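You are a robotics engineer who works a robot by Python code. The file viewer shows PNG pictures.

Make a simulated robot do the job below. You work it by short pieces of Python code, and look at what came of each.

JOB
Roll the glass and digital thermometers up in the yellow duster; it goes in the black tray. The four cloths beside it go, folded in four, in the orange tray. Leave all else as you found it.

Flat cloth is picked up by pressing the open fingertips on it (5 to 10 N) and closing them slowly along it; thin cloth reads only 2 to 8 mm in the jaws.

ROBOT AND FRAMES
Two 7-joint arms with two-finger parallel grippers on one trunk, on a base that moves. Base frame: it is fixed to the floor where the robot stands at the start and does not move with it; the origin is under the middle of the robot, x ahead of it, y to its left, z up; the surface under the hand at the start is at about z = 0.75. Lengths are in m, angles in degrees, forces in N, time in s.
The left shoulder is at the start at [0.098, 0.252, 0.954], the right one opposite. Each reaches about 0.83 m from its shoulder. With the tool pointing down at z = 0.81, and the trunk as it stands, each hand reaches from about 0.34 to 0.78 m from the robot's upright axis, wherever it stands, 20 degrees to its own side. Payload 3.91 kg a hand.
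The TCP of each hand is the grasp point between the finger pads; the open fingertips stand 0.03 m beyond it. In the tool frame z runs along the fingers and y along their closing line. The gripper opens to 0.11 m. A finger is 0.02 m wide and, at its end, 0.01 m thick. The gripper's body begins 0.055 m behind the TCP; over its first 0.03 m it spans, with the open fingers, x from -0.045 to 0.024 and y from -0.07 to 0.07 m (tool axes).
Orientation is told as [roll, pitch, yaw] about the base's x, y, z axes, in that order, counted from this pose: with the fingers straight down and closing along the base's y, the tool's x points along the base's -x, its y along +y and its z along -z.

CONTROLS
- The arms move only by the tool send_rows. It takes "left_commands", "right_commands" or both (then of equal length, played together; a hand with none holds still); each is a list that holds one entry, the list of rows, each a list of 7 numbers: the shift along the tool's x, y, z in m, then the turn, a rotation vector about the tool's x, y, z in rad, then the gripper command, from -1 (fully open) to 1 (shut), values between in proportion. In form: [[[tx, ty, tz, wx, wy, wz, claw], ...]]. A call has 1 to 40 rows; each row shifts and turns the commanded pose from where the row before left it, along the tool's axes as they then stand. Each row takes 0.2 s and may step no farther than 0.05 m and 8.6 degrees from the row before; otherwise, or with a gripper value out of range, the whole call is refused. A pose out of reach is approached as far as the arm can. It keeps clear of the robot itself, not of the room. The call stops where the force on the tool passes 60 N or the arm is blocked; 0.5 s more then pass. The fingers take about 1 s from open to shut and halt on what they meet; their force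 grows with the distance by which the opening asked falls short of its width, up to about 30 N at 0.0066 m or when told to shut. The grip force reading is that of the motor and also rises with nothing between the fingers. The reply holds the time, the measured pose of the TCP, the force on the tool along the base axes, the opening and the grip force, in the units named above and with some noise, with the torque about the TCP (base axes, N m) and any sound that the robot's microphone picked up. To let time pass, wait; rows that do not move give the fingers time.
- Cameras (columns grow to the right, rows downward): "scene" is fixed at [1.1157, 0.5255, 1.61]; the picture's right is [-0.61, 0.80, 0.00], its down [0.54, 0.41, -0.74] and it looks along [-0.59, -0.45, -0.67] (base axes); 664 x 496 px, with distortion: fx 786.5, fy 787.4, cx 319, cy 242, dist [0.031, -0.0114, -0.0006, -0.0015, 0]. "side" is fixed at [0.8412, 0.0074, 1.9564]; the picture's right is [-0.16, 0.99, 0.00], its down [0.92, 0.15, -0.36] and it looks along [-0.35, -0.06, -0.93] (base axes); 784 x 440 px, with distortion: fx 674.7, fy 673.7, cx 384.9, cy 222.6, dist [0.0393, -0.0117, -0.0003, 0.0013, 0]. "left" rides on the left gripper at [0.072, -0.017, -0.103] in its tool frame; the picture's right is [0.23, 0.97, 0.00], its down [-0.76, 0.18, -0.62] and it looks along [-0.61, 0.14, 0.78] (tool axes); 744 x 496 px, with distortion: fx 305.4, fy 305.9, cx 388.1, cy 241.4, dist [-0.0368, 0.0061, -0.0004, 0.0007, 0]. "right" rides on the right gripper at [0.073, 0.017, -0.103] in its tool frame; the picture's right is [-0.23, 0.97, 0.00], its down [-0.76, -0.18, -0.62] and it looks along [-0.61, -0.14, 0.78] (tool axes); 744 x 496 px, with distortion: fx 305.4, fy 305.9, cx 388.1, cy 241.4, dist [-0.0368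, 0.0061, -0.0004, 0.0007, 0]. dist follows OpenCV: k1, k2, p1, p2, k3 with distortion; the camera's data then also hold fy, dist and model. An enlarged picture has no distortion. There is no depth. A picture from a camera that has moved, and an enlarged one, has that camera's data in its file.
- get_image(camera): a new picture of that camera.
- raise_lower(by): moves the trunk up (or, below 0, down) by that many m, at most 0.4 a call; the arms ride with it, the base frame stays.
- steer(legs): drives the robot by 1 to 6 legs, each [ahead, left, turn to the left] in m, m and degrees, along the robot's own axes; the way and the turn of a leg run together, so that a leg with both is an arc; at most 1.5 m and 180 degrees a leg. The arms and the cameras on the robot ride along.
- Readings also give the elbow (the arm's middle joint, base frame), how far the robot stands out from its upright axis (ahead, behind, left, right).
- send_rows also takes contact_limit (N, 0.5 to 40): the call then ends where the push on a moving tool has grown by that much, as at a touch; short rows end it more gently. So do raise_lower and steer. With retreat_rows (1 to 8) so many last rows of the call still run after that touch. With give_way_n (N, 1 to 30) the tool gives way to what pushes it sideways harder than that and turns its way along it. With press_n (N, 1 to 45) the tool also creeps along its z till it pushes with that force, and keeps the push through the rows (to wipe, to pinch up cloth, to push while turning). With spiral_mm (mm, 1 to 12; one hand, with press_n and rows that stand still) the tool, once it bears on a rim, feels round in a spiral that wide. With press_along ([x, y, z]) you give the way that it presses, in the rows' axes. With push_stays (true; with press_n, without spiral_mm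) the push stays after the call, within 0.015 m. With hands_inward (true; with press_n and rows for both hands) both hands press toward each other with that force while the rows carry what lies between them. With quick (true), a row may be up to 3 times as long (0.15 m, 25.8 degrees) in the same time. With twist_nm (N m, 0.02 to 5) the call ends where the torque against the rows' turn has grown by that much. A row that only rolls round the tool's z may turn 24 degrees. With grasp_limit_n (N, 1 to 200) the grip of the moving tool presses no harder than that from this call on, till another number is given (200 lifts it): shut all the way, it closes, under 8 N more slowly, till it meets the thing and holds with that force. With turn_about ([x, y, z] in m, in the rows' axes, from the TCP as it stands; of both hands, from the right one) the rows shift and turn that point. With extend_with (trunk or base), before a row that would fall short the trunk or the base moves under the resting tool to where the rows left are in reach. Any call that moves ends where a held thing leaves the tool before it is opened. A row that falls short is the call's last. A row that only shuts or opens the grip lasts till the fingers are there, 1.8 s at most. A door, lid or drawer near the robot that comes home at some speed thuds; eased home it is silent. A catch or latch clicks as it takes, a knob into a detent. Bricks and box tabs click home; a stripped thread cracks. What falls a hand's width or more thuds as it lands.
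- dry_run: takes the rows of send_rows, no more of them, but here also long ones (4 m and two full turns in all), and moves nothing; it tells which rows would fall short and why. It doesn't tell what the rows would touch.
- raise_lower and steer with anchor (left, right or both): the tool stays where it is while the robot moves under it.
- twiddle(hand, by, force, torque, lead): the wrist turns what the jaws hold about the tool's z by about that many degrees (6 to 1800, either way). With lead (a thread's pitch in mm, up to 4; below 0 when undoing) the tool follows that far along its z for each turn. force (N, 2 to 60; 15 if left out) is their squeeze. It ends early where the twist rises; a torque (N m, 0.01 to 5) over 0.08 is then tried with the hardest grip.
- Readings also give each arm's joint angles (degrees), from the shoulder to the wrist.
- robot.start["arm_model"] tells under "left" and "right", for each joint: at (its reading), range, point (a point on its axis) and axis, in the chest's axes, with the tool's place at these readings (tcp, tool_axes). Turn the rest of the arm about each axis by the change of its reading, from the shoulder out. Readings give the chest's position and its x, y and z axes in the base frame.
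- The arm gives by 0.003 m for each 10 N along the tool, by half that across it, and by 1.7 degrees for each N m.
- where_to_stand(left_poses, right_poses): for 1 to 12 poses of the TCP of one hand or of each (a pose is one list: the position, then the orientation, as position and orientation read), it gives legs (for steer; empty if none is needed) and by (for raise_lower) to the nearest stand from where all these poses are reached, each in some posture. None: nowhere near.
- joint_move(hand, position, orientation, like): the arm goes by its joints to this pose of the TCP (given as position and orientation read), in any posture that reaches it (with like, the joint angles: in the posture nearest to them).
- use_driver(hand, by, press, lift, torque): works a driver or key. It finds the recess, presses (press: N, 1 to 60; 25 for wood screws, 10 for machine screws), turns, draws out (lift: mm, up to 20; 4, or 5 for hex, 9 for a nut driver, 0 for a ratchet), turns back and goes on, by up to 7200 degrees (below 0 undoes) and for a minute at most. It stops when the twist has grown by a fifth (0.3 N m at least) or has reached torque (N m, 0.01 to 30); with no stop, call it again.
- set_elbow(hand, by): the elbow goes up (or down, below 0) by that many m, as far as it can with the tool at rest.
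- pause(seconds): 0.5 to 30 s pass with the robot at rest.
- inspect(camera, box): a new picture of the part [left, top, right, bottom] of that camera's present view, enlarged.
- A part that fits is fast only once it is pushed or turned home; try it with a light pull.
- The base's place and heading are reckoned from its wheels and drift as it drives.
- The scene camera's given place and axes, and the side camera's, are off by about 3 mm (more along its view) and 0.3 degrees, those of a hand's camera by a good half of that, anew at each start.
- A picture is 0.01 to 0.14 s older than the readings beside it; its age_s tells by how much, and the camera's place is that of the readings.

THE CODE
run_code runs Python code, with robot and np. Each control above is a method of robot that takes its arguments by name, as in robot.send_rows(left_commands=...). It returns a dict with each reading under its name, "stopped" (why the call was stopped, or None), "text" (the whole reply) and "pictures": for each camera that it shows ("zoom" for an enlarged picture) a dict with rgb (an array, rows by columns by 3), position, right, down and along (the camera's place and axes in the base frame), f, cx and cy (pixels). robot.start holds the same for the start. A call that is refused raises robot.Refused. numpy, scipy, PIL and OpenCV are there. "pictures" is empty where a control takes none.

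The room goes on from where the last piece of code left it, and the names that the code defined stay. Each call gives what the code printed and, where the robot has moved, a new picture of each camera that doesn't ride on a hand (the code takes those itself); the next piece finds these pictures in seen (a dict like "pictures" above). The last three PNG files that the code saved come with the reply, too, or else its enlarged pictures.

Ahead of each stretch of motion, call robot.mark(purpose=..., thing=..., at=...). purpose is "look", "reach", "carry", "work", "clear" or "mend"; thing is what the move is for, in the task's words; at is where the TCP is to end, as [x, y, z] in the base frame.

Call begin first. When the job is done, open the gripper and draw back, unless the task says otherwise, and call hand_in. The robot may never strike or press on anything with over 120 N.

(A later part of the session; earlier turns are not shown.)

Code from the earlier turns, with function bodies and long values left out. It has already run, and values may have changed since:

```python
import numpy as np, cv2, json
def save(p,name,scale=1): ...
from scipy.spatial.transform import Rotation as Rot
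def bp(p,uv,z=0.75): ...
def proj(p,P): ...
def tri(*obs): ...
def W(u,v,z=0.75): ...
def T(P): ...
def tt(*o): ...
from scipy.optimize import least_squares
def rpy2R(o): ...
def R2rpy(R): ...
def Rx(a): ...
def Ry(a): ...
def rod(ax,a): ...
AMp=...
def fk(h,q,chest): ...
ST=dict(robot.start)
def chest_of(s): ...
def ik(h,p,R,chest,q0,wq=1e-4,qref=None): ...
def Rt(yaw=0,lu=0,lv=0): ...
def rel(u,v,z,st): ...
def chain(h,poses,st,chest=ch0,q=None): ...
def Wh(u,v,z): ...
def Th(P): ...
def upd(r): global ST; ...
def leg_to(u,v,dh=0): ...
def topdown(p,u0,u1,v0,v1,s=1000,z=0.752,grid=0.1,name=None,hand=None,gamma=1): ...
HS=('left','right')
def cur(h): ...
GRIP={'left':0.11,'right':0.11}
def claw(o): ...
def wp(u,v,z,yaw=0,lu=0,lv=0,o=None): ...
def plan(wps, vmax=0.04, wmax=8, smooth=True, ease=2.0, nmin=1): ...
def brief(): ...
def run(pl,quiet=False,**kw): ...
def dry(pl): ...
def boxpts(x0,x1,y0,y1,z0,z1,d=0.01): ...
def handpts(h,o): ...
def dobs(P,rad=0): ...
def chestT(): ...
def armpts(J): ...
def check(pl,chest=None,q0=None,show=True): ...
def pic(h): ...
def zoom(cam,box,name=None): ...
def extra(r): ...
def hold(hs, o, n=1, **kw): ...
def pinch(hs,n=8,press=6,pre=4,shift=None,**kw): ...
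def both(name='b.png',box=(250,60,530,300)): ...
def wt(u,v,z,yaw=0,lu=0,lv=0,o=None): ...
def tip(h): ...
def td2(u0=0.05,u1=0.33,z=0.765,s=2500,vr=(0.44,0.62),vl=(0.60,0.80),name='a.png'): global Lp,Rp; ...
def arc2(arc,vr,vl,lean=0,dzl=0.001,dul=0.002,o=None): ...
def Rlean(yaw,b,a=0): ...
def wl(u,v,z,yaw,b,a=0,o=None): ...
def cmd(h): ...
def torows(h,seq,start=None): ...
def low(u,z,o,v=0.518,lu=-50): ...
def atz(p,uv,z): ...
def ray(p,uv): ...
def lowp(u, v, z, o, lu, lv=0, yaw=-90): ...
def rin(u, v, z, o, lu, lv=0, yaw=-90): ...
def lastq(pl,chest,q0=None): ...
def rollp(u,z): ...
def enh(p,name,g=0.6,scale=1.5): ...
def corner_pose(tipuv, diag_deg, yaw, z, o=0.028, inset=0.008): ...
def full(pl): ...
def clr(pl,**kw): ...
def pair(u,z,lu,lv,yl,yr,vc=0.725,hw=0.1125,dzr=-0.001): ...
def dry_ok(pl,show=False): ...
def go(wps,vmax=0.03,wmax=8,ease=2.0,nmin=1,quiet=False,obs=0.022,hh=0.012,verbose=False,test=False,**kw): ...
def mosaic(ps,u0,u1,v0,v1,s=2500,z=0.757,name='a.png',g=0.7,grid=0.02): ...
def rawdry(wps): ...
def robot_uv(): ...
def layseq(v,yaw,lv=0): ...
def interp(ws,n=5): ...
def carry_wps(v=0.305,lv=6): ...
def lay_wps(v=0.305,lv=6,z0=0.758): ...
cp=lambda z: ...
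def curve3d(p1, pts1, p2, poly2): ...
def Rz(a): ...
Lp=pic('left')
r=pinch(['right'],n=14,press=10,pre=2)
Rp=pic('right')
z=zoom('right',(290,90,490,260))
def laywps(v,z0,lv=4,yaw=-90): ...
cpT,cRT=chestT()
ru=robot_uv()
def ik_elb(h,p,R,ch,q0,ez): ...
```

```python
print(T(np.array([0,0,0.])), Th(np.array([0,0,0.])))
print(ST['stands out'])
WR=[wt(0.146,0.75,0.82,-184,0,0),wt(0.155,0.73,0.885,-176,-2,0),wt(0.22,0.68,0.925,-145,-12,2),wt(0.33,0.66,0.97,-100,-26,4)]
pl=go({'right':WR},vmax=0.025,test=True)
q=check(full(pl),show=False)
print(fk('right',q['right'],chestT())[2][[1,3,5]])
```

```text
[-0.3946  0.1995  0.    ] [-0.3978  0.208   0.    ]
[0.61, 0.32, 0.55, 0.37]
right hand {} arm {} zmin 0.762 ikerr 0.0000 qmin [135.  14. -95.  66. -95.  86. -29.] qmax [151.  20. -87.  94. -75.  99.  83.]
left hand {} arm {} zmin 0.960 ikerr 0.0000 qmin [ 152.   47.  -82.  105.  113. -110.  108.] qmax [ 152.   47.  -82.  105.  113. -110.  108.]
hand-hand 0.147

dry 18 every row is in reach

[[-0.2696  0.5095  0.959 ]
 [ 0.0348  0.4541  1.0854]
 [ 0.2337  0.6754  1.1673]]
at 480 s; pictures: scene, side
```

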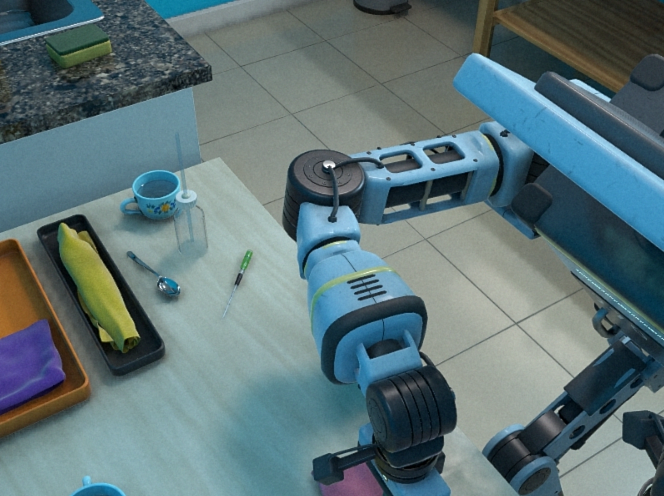

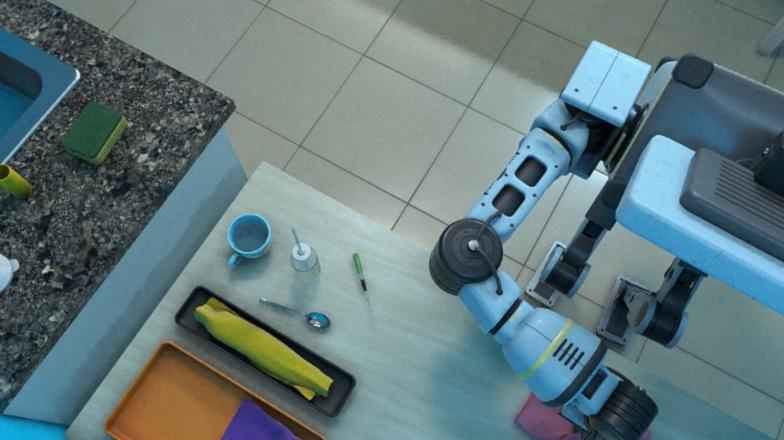

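```python
robot.mark(purpose='carry',thing='pink cloth to the orange tray',at=list(map(float,Wh(0.41,0.152,0.80))))
WR=[wt(0.146,0.75,0.82,-184,0,0),wt(0.155,0.73,0.885,-176,-2,0),wt(0.215,0.67,0.935,-140,-12,2),wt(0.30,0.60,0.975,-92,-26,5)]
r=go({'right':WR},vmax=0.025,verbose=True)
z1=zoom('scene',(100,280,400,496)); enh(z1,'a.png',0.7,1.2)
Rp=pic('right'); enh(Rp,'b.png',0.7,1.4)
lg=leg_to(-0.31,0.40); print(lg)
cpT,cRT=chestT(); ru=robot_uv()
for s in np.linspace(0,1,7):
    dd=np.array([(-0.31-ru[0])*s,(0.40-ru[1])*s,0])
    out=[]
    for h in HS:
        q=np.array(ST[h+'_joint angles']); pp,RR,J,_=fk(h,q,(cpT+dd,cRT))
        d=dobs(*armpts(J)); d2=dobs(handpts(h,GRIP[h])@RR.T+pp)
        out.append({k:round(min(d[k],d2[k]),3) for k in d if min(d[k],d2[k])<0.1})
    print(round(s,2),out)
```

```text
right hand {} arm {} zmin 0.762 ikerr 0.0000 qmin [135.  14. -95.  80. -95.  86. -35.] qmax [151.  26. -86.  94. -76. 100.  83.]
left hand {} arm {} zmin 0.960 ikerr 0.0000 qmin [ 152.   47.  -82.  105.  113. -110.  108.] qmax [ 152.   47.  -82.  105.  113. -110.  108.]
hand-hand 0.147

rows 19 t 484.3
L uvz [0.1094 0.9994 0.9898] rpy [ 0.2 -0.3 45.1] F [0.6, 0.3, 0.3] open 0.0283 grip 0.0 q [ 152   47  -82  105  113 -110  108] elb [-0.05  1.24  1.06]
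R uvz [0.2874 0.6017 1.0002] rpy [ 26.1  -3.7 -94.1] F [-1.1, 0.0, -0.3] open 0.0028 grip 30.4 q [150  26 -88  80 -96  94 -35] elb [0.02 0.39 1.08]
[0.0558657331542447, -0.362492074130588, 0.1930034190300205]
0.0 [{}, {}]
0.17 [{}, {}]
0.33 [{}, {'straw': 0.098}]
0.5 [{}, {'straw': 0.077}]
0.67 [{}, {'straw': 0.077}]
0.83 [{}, {'straw': 0.09}]
1.0 [{}, {'straw': 0.099, 'counter': 0.097}]
at 485 s; pictures: scene, side, a.png, b.png
```

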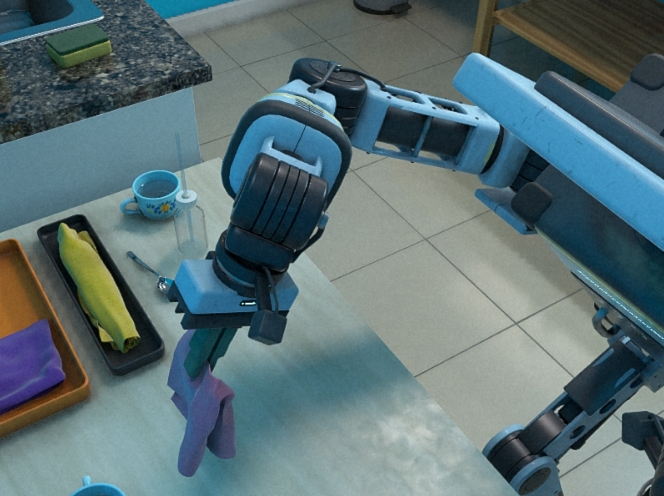

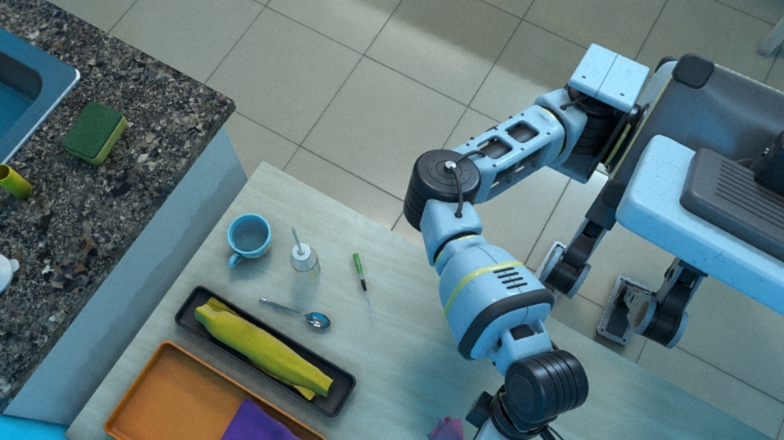

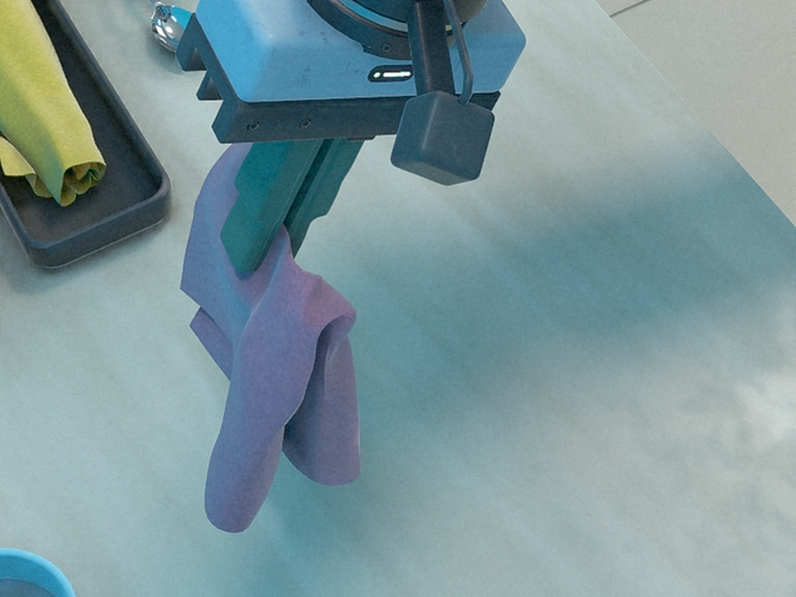

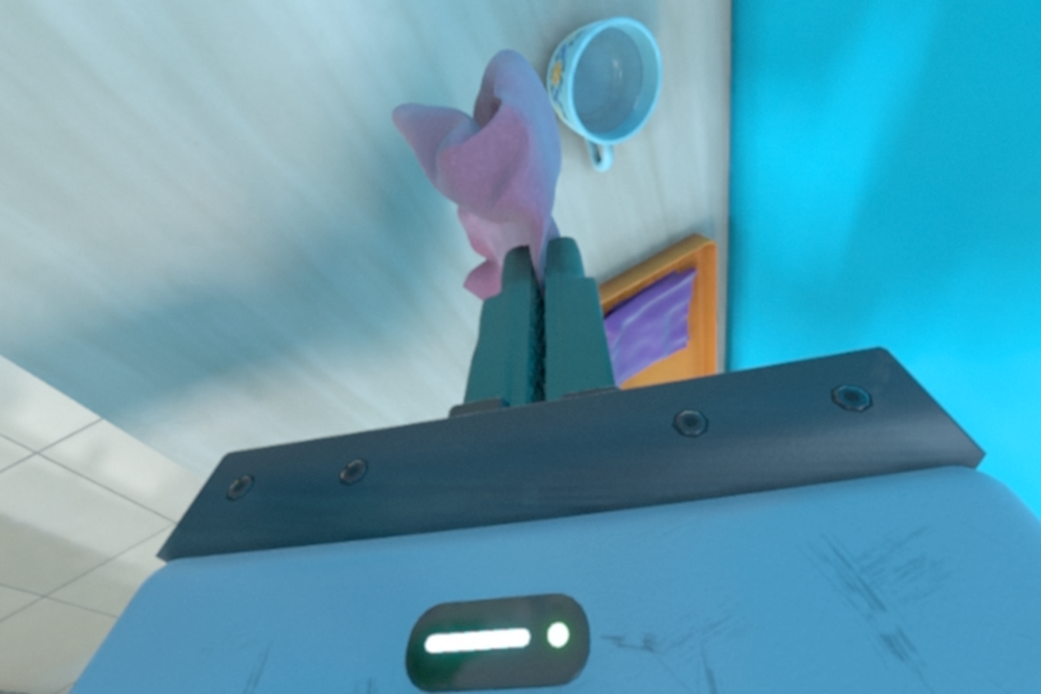

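```python
r=upd(robot.steer(legs=[lg])); extra(r); brief(); print(robot_uv(),ST['robot x, y, heading'])
Rp=pic('right'); enh(Rp,'a.png',0.7,1.4)
topdown(Rp,0.2,0.65,0.0,0.45,s=1800,z=0.778,grid=0.02,name='b.png',gamma=0.8)
topdown(r['pictures']['side'] if 'side' in r['pictures'] else pic('side'),0.2,0.65,0.0,0.45,s=1800,z=0.778,grid=0.02,name='c.png',gamma=0.8)
```

```text
L uvz [0.165  0.6374 0.9899] rpy [ 0.2 -0.3 45.2] F [0.7, 0.4, 0.4] open 0.0283 grip 0.0 q [ 152   47  -82  105  113 -110  108] elb [0.01 0.88 1.06]
R uvz [0.3434 0.2399 1.0004] rpy [ 26.1  -3.6 -94. ] F [-0.9, 0.1, -0.2] open 0.0028 grip 30.2 q [150  26 -88  80 -96  94 -34] elb [0.08 0.03 1.08]
[-0.3118  0.3989] [0.1469, 0.1492, -20.3]
at 489 s; pictures: scene, side, a.png, b.png, c.png
```

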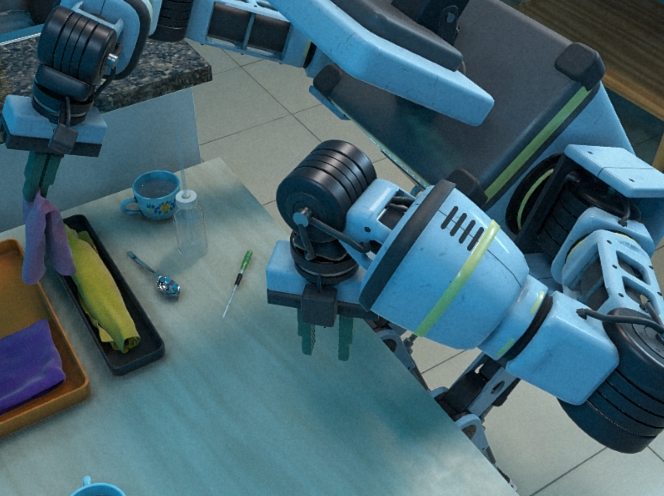

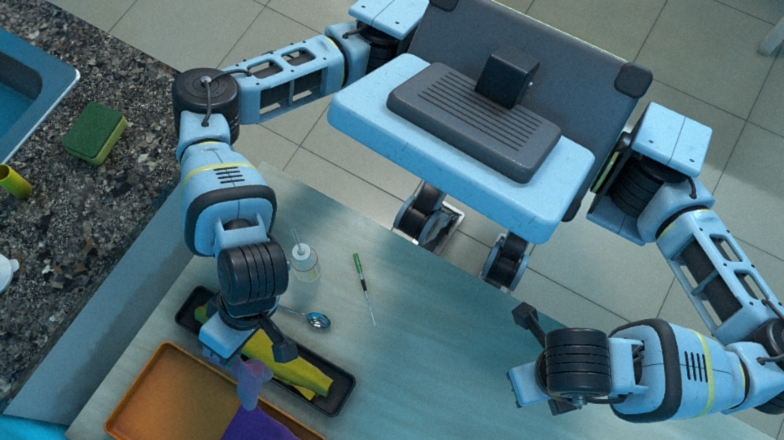

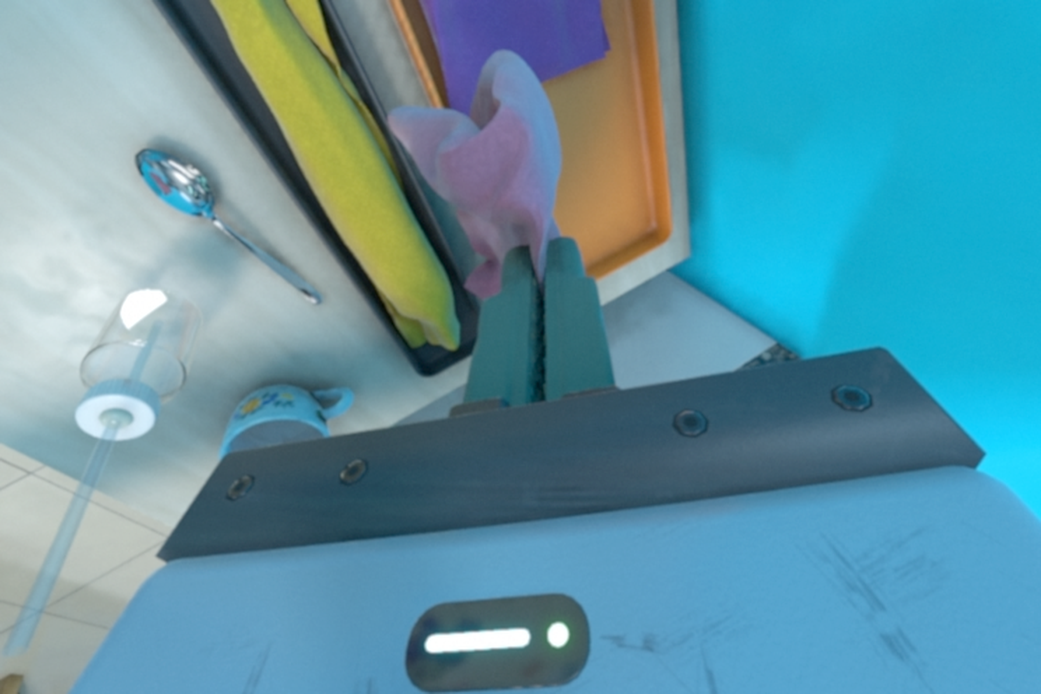

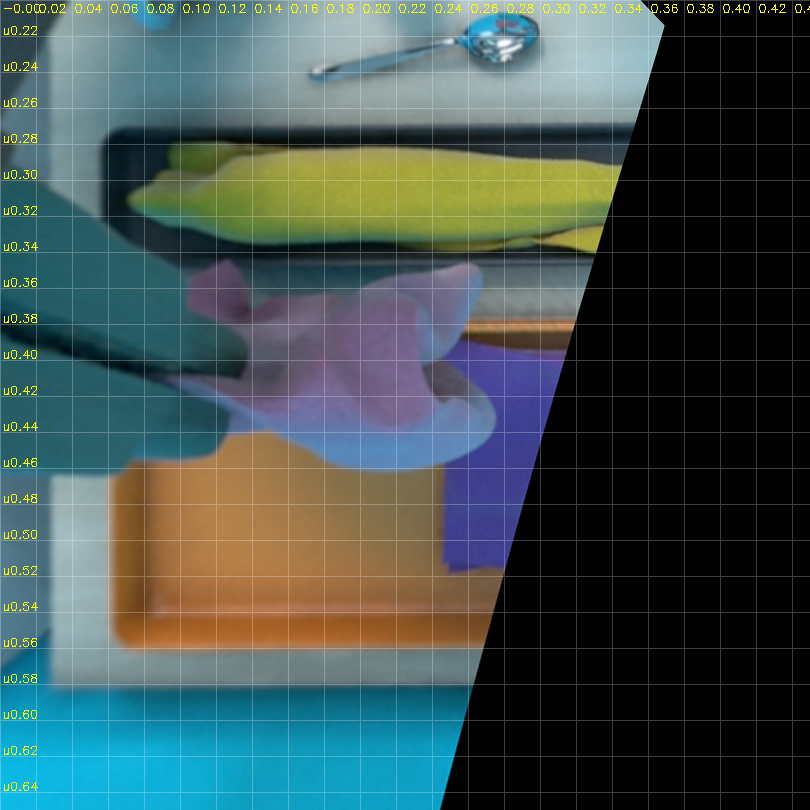

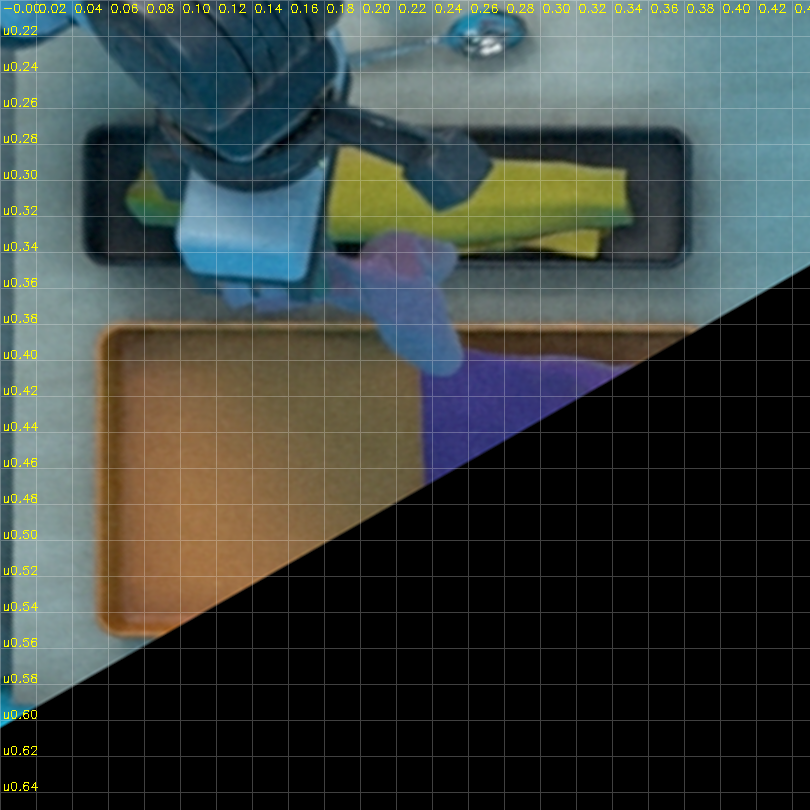

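```python
v_=0.156; z0=0.758
WL_=laywps(v_,z0,4)
W1=[wt(0.43,0.19,0.95,-90,-35,4)]+WL_[:2]
pl=go({'right':W1+WL_[2:]},vmax=0.02,test=True)
r=go({'right':W1},vmax=0.022)
def armclr():
    out=[]
    for h in HS:
        q=np.array(ST[h+'_joint angles']); pp,RR,J,_=fk(h,q,chestT())
        d=dobs(*armpts(J)); d2=dobs(handpts(h,GRIP[h])@RR.T+pp)
        out.append({k:round(min(d[k],d2[k]),3) for k in d if min(d[k],d2[k])<0.1})
    print(out)
armclr()
Rp=pic('right'); enh(Rp,'a.png',0.7,1.4)
z1=zoom('side',(60,280,330,440)); enh(z1,'b.png',0.7,1.2)
```

```text
right hand {} arm {'straw': 0.051, 'cap': 0.08, 'counter': 0.013} zmin 0.768 ikerr 0.0000 qmin [ 132.   22.  -97.   51. -122.   58.  -54.] qmax [150.  35. -88.  81. -97.  94. -35.]
left hand {} arm {} zmin 0.960 ikerr 0.0000 qmin [ 152.   47.  -82.  105.  113. -110.  108.] qmax [ 152.   47.  -82.  105.  113. -110.  108.]
hand-hand 0.262

dry 21 every row is in reach

rows 13 t 492.2
L uvz [0.1653 0.6366 0.9901] rpy [ 0.2 -0.3 45.1] F [0.6, 0.3, 0.4] open 0.0283 grip 0.1 q [ 152   47  -82  105  113 -110  108] elb [0.01 0.88 1.06]
R uvz [0.5177 0.1573 0.9017] rpy [ 43.8  -2.9 -93. ] F [-1.1, -0.1, -0.3] open 0.0028 grip 29.6 q [ 136   22  -90   50 -113   61  -54] elb [0.11 0.05 1.  ]
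[{}, {'straw': 0.077, 'counter': 0.052}]
at 492 s; pictures: scene, side, a.png, b.png
```

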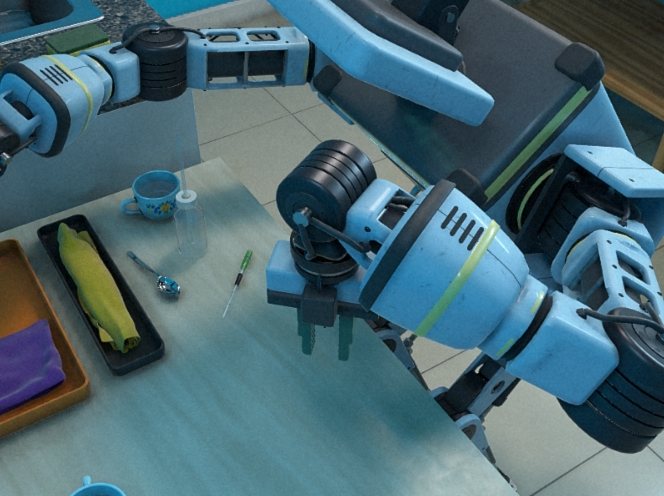

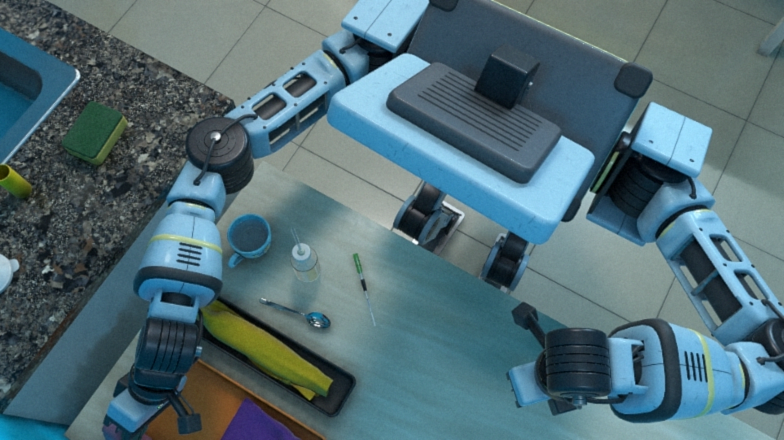

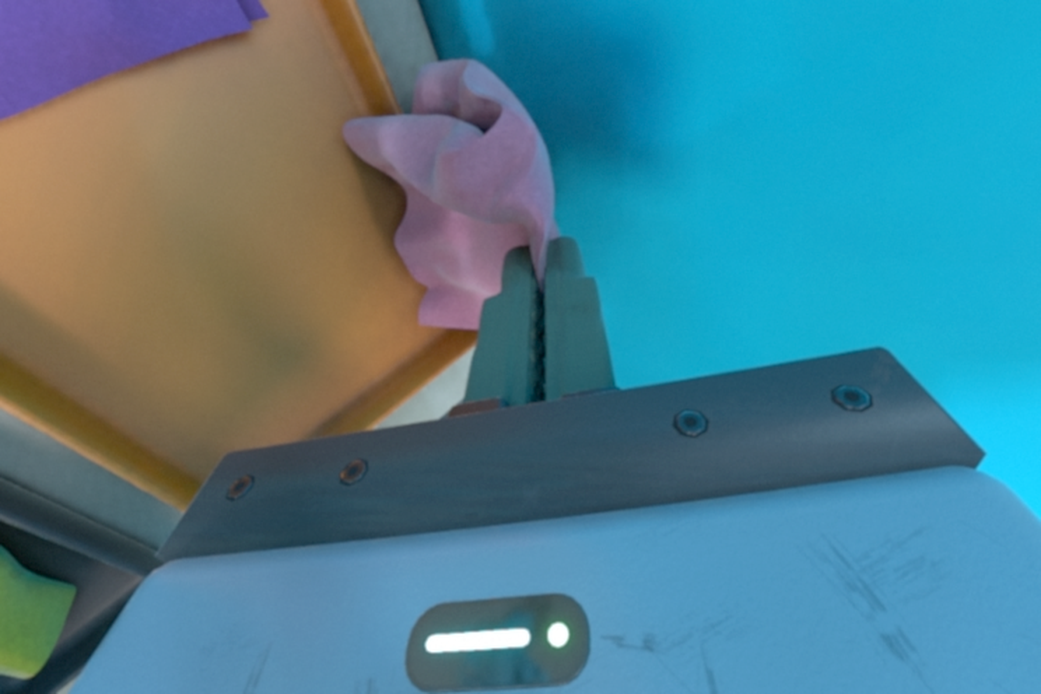

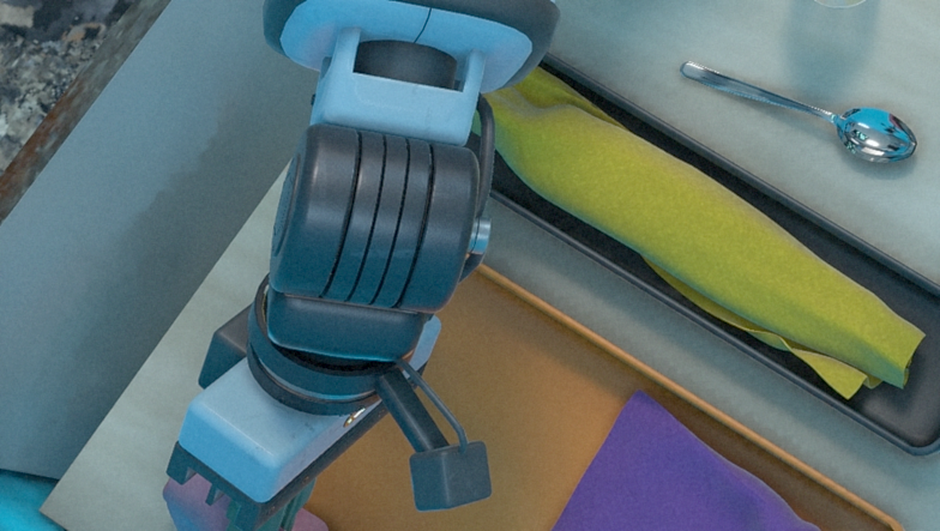

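```python
for px in [(420,68),(345,128),(420,324),(398,240)]:
    print(px,[Th(bp(Rp,(px[0]/1.4,px[1]/1.4),z)).round(3) for z in (0.77,0.785,0.80)])
z=zoom('right',(220,20,440,260)); enh(z,'a.png',0.7,1.3)
for lv in (4,8,12):
    print(lv); check({'right':laywps(v_,z0,lv)[2:]})
```

```text
(420, 68) [array([0.58, 0.21, 0.77]), array([0.572, 0.212, 0.785]), array([0.564, 0.214, 0.8  ])]
(345, 128) [array([0.534, 0.2  , 0.77 ]), array([0.529, 0.203, 0.785]), array([0.524, 0.206, 0.8  ])]
(420, 324) [array([0.52 , 0.092, 0.77 ]), array([0.516, 0.102, 0.785]), array([0.512, 0.113, 0.8  ])]
(398, 240) [array([0.532, 0.143, 0.77 ]), array([0.527, 0.15 , 0.785]), array([0.522, 0.157, 0.8  ])]
4
right hand {} arm {'straw': 0.051, 'cap': 0.079, 'sponge': 0.079, 'counter': 0.009} zmin 0.768 ikerr 0.0000 qmin [ 131.   26.  -96.   59. -123.   59.  -47.] qmax [ 133.   35.  -92.   81. -117.   72.  -35.]
8
right hand {} arm {'straw': 0.044, 'cap': 0.073, 'counter': 0.012} zmin 0.767 ikerr 0.0000 qmin [ 132.   24.  -97.   59. -126.   62.  -44.] qmax [ 134.   33.  -94.   81. -119.   75.  -32.]
12
right hand {} arm {'straw': 0.038, 'cap': 0.069, 'bottle': 0.079, 'counter': 0.015} zmin 0.766 ikerr 0.0000 qmin [ 133.   22.  -99.   57. -127.   64.  -41.] qmax [ 135.   30.  -95.   79. -120.   78.  -30.]
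at 492 s; pictures: a.png
```

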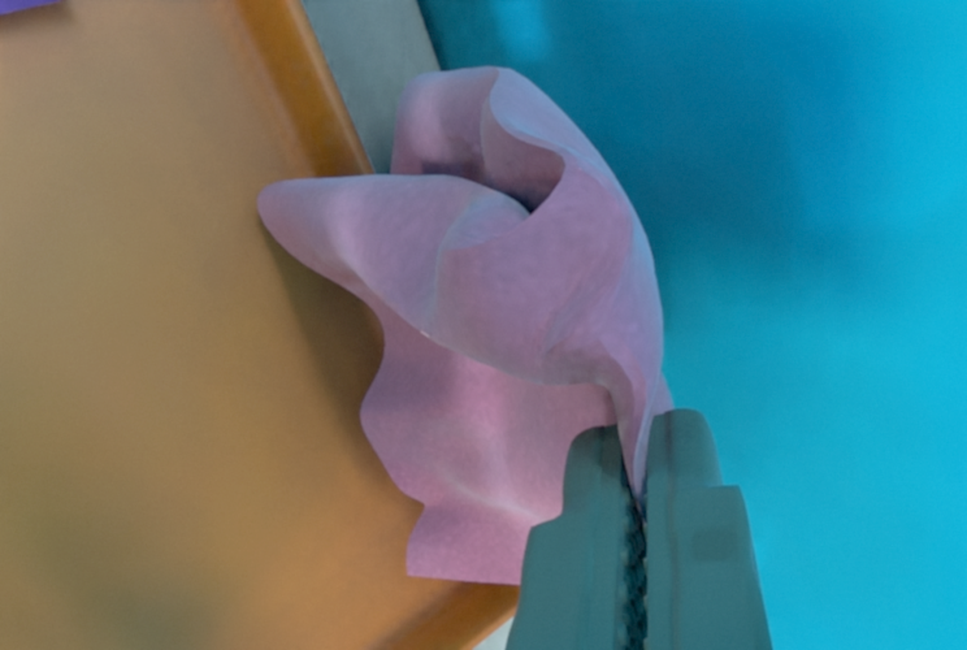

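```python
r=upd(robot.set_elbow(hand='right',by=0.04)); extra(r); brief(); armclr()
W2=[wt(0.534,v_,0.864,-90,-44,4,0),wt(0.508,v_,0.838,-90,-44,4,0),wt(0.476,v_,0.809,-90,-43,4,0),wt(0.45,v_,0.79,-90,-38,6,0)]
pl=go({'right':W2+[wt(0.426,v_,z0+0.016,-90,-32,8,0)]},vmax=0.014,test=True)
```

```text
L uvz [0.1654 0.6366 0.9901] rpy [ 0.2 -0.3 45.2] F [0.6, 0.1, 0.3] open 0.0283 grip 0.0 q [ 152   48  -82  105  113 -110  108] elb [0.01 0.88 1.06]
R uvz [0.5176 0.158  0.9016] rpy [ 43.9  -2.9 -93. ] F [-1.1, -0.2, -0.3] open 0.0028 grip 29.9 q [ 145   20 -113   51  -95   52  -51] elb [0.1  0.06 1.04]
[{}, {'straw': 0.081, 'counter': 0.09}]
right hand {} arm {'straw': 0.047, 'counter': 0.068} zmin 0.768 ikerr 0.0000 qmin [ 144.   20. -121.   51. -110.   49.  -50.] qmax [ 147.   31. -114.   81.  -96.   58.  -28.]
left hand {} arm {} zmin 0.960 ikerr 0.0000 qmin [ 152.   47.  -82.  105.  113. -110.  108.] qmax [ 152.   47.  -82.  105.  113. -110.  108.]
hand-hand 0.378

dry 13 every row is in reach
at 494 s; pictures: scene, side
```

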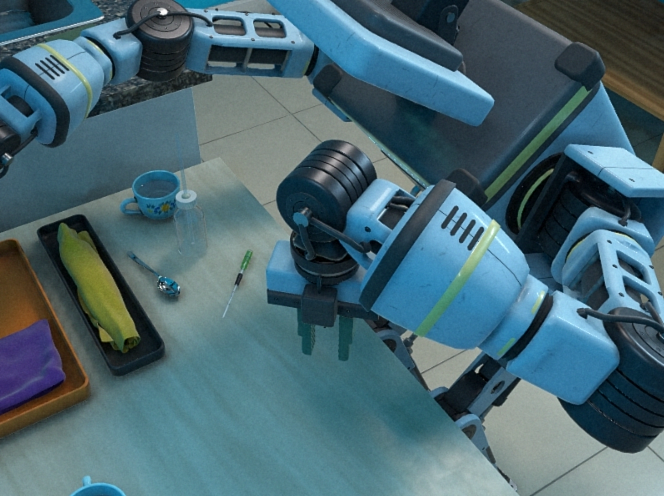

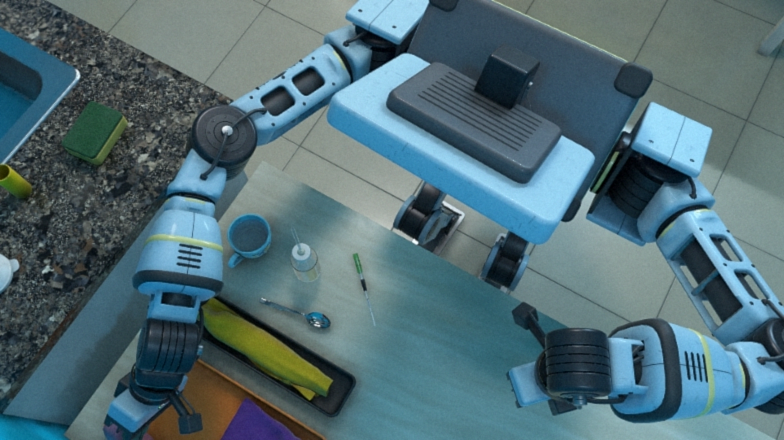

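```python
r=go({'right':W2},vmax=0.014); armclr()
Rp=pic('right'); enh(Rp,'a.png',0.7,1.4)
topdown(Rp,0.36,0.6,0.04,0.30,s=3000,z=0.762,grid=0.02,name='b.png',gamma=0.8)
```

```text
rows 11 t 496.7
L uvz [0.1653 0.6367 0.99  ] rpy [ 0.2 -0.3 45.1] F [0.5, 0.3, 0.3] open 0.0283 grip 0.1 q [ 152   47  -82  105  113 -110  108] elb [0.01 0.88 1.06]
R uvz [0.4316 0.1585 0.8127] rpy [ 38.4  -4.9 -93.5] F [-1.0, 0.1, -0.1] open 0.0028 grip 30.2 q [ 147   30 -121   80 -107   53  -28] elb [0.08 0.   1.04]
[{}, {'straw': 0.053, 'cap': 0.098, 'counter': 0.069}]
at 497 s; pictures: scene, side, a.png, b.png
```

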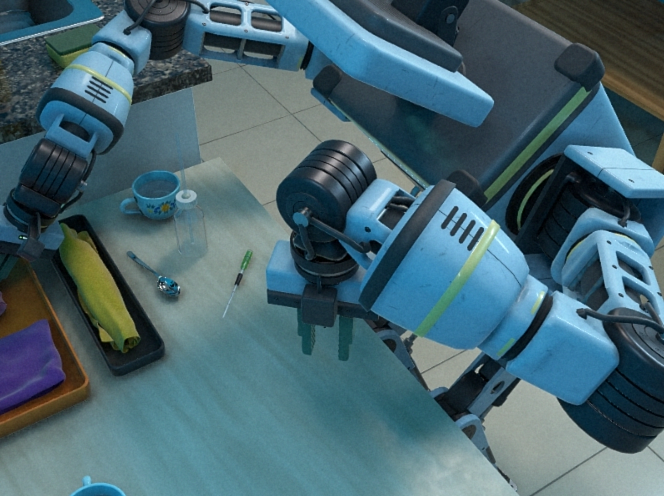

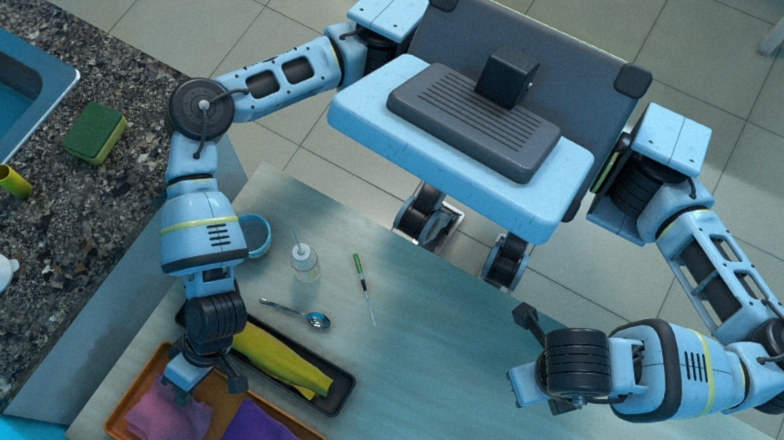

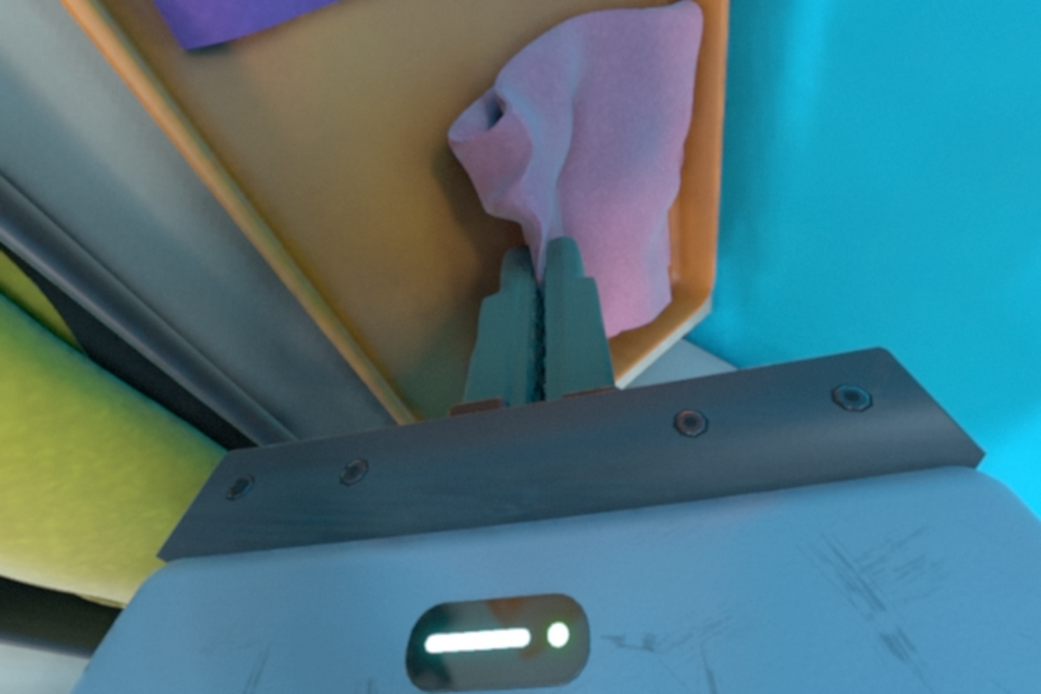

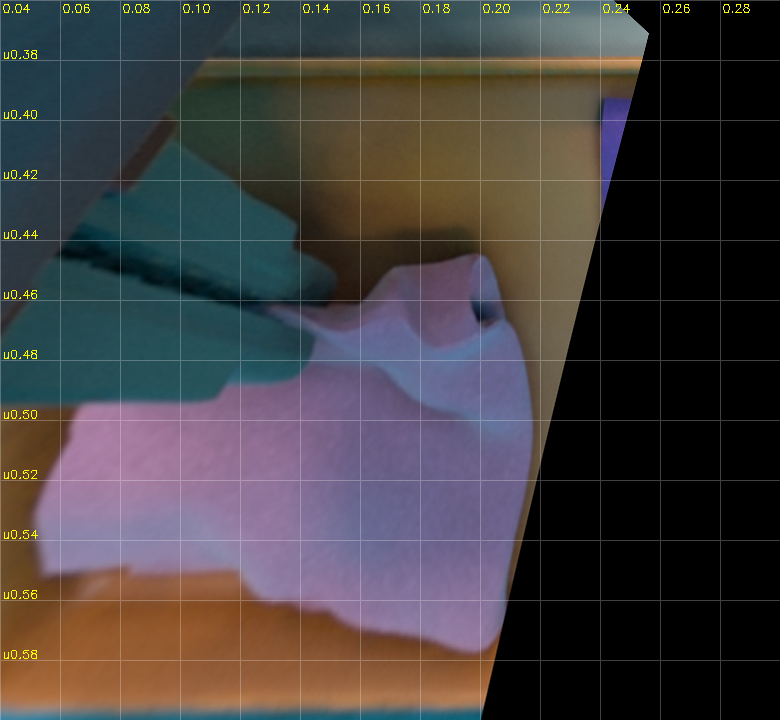

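```python
z1=zoom('side',(95,335,245,440)); enh(z1,'a.png',0.7,1.2)
topdown(z1,0.36,0.6,0.02,0.28,s=3000,z=0.765,grid=0.02,name='b.png',gamma=0.7)
z2=zoom('right',(300,0,530,260)); enh(z2,'c.png',0.7,1.2)
```

```text
at 497 s; pictures: a.png, b.png, c.png
```

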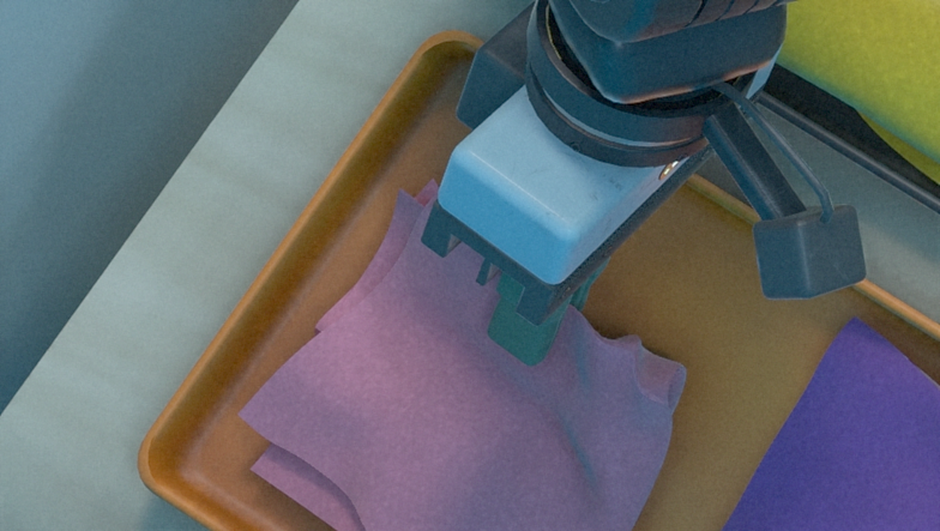

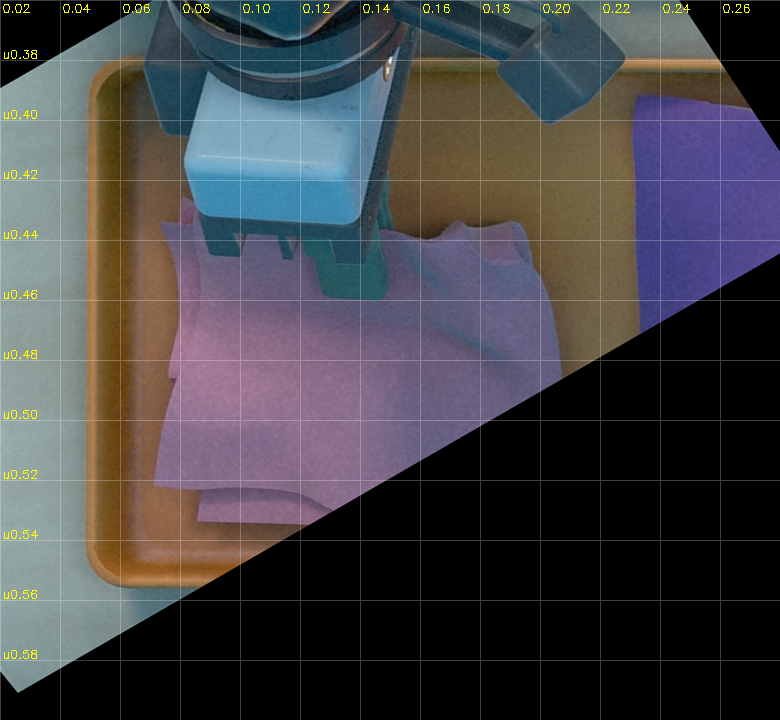

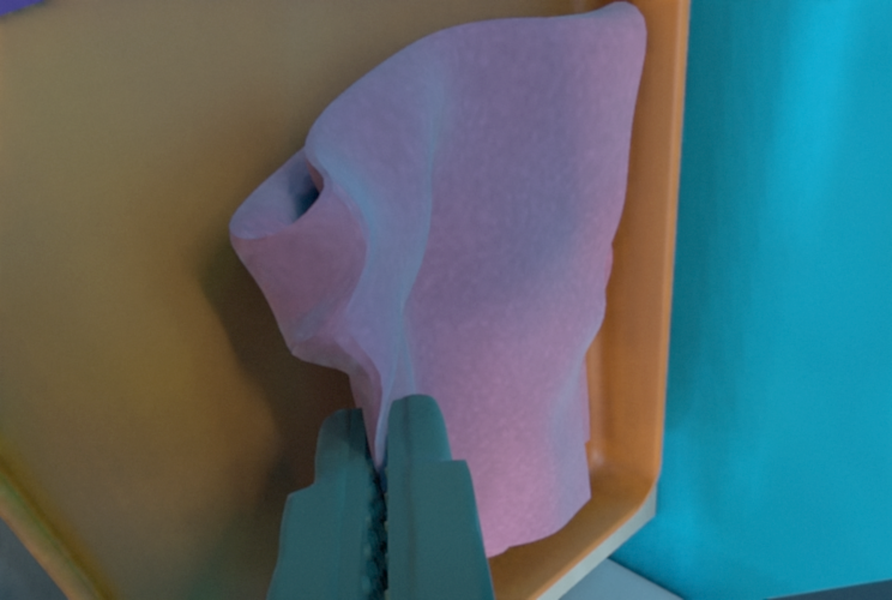

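```python
r=go({'right':[wt(0.434,v_+0.002,0.783,-90,-35,7,0),wt(0.422,v_+0.004,0.778,-90,-32,8,0)]},vmax=0.010,ease=1.5); armclr()
z1=zoom('side',(95,335,245,440)); enh(z1,'a.png',0.7,1.2)
topdown(z1,0.36,0.6,0.02,0.28,s=3000,z=0.765,grid=0.02,name='b.png',gamma=0.7)
z2=zoom('right',(300,0,560,260)); enh(z2,'c.png',0.7,1.2)
```

```text
rows 5 t 498.0
L uvz [0.1653 0.6367 0.99  ] rpy [ 0.2 -0.3 45.1] F [0.6, 0.3, 0.5] open 0.0283 grip 0.1 q [ 152   47  -82  105  113 -110  108] elb [0.01 0.88 1.06]
R uvz [0.4059 0.1639 0.8037] rpy [ 32.1  -6.6 -94.1] F [-1.0, 0.4, 0.2] open 0.0028 grip 29.5 q [ 148   30 -121   83 -102   59  -29] elb [0.08 0.   1.05]
[{}, {'straw': 0.044, 'cap': 0.095, 'counter': 0.071}]
at 498 s; pictures: scene, side, a.png, b.png, c.png
```

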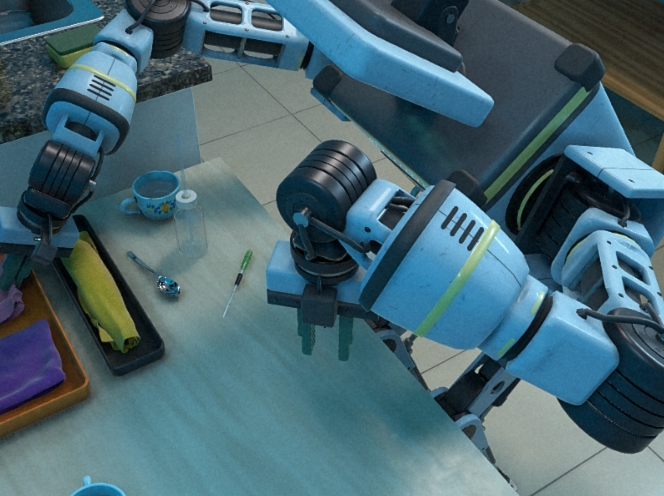

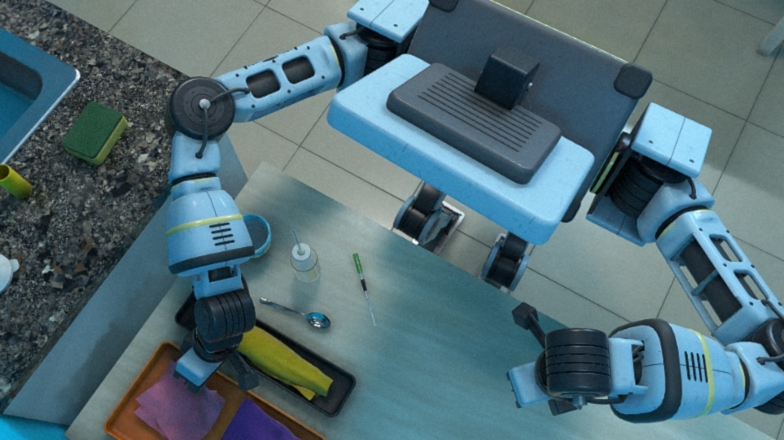

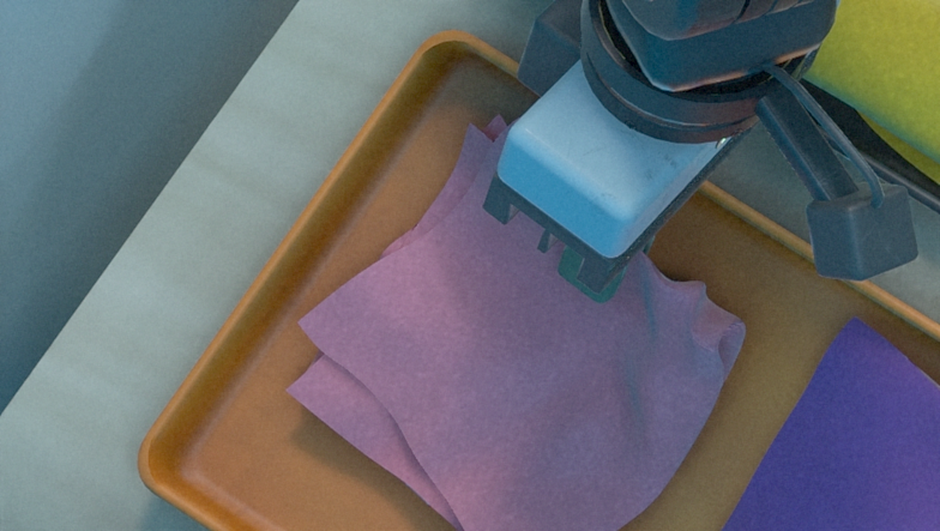

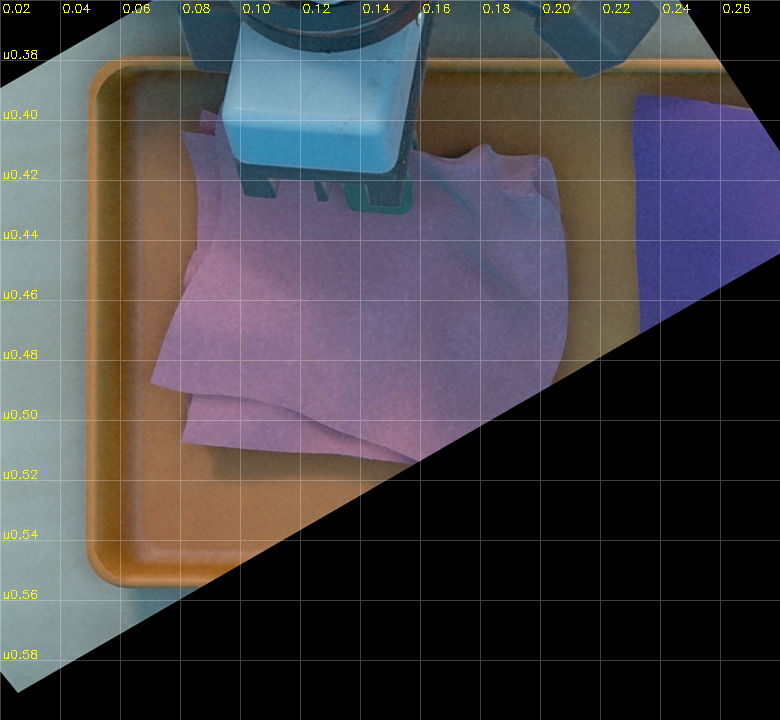

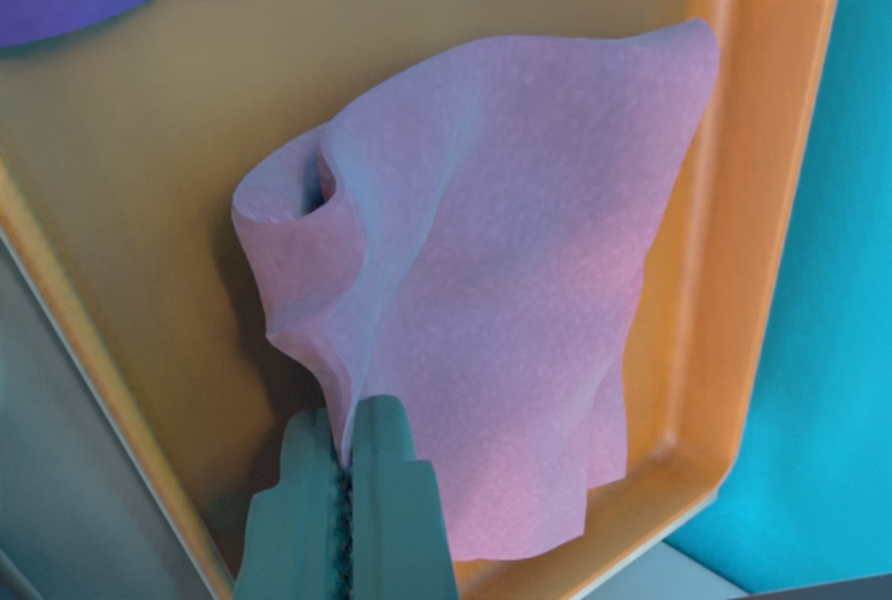

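```python
z3=zoom('scene',(0,255,110,345)); enh(z3,'a.png',0.6,1.2)
def tri_h(ph,uvh,pf,uvf):
    # hand picture against a fixed camera, in table coordinates
    def line(p,uv,Tf):
        o=np.array(p['position']); d=ray(p,uv)[0]; a=Tf(o); b=Tf(o+d); return a,(b-a)/np.linalg.norm(b-a)
    a1,d1=line(ph,uvh,Th); a2,d2=line(pf,uvf,T); a2=a2+np.array([0.002,0.008,0])
    A=np.zeros((3,3)); b=np.zeros(3)
    for a,d in((a1,d1),(a2,d2)):
        M=np.eye(3)-np.outer(d,d); A+=M; b+=M@a
    X=np.linalg.solve(A,b); return X.round(4),round(float(np.linalg.norm((np.eye(3)-np.outer(d1,d1))@(X-a1))),4)
print(tri_h(z2,(584/1.2,535/1.2),z1,(299/1.2,323/1.2)))
print(tri_h(z2,(626/1.2,478/1.2),z1,(288/1.2,390/1.2)))
print(tri_h(z2,(267/1.2,335/1.2),z1,(702/1.2,282/1.2)))
print(tri_h(z2,(236/1.2,215/1.2),z1,(743/1.2,325/1.2)))
print([Th(bp(z2,(708/1.2,22/1.2),z)).round(3) for z in (0.76,0.77,0.78)])
```

```text
(array([0.4879, 0.0859, 0.784 ]), 0.0003)
(array([0.5073, 0.0956, 0.7825]), 0.0005)
(array([0.4098, 0.1945, 0.7834]), 0.0004)
(array([0.4145, 0.2122, 0.7758]), 0.0)
[array([0.552, 0.2  , 0.76 ]), array([0.538, 0.204, 0.77 ]), array([0.525, 0.208, 0.78 ])]
at 498 s; pictures: a.png
```

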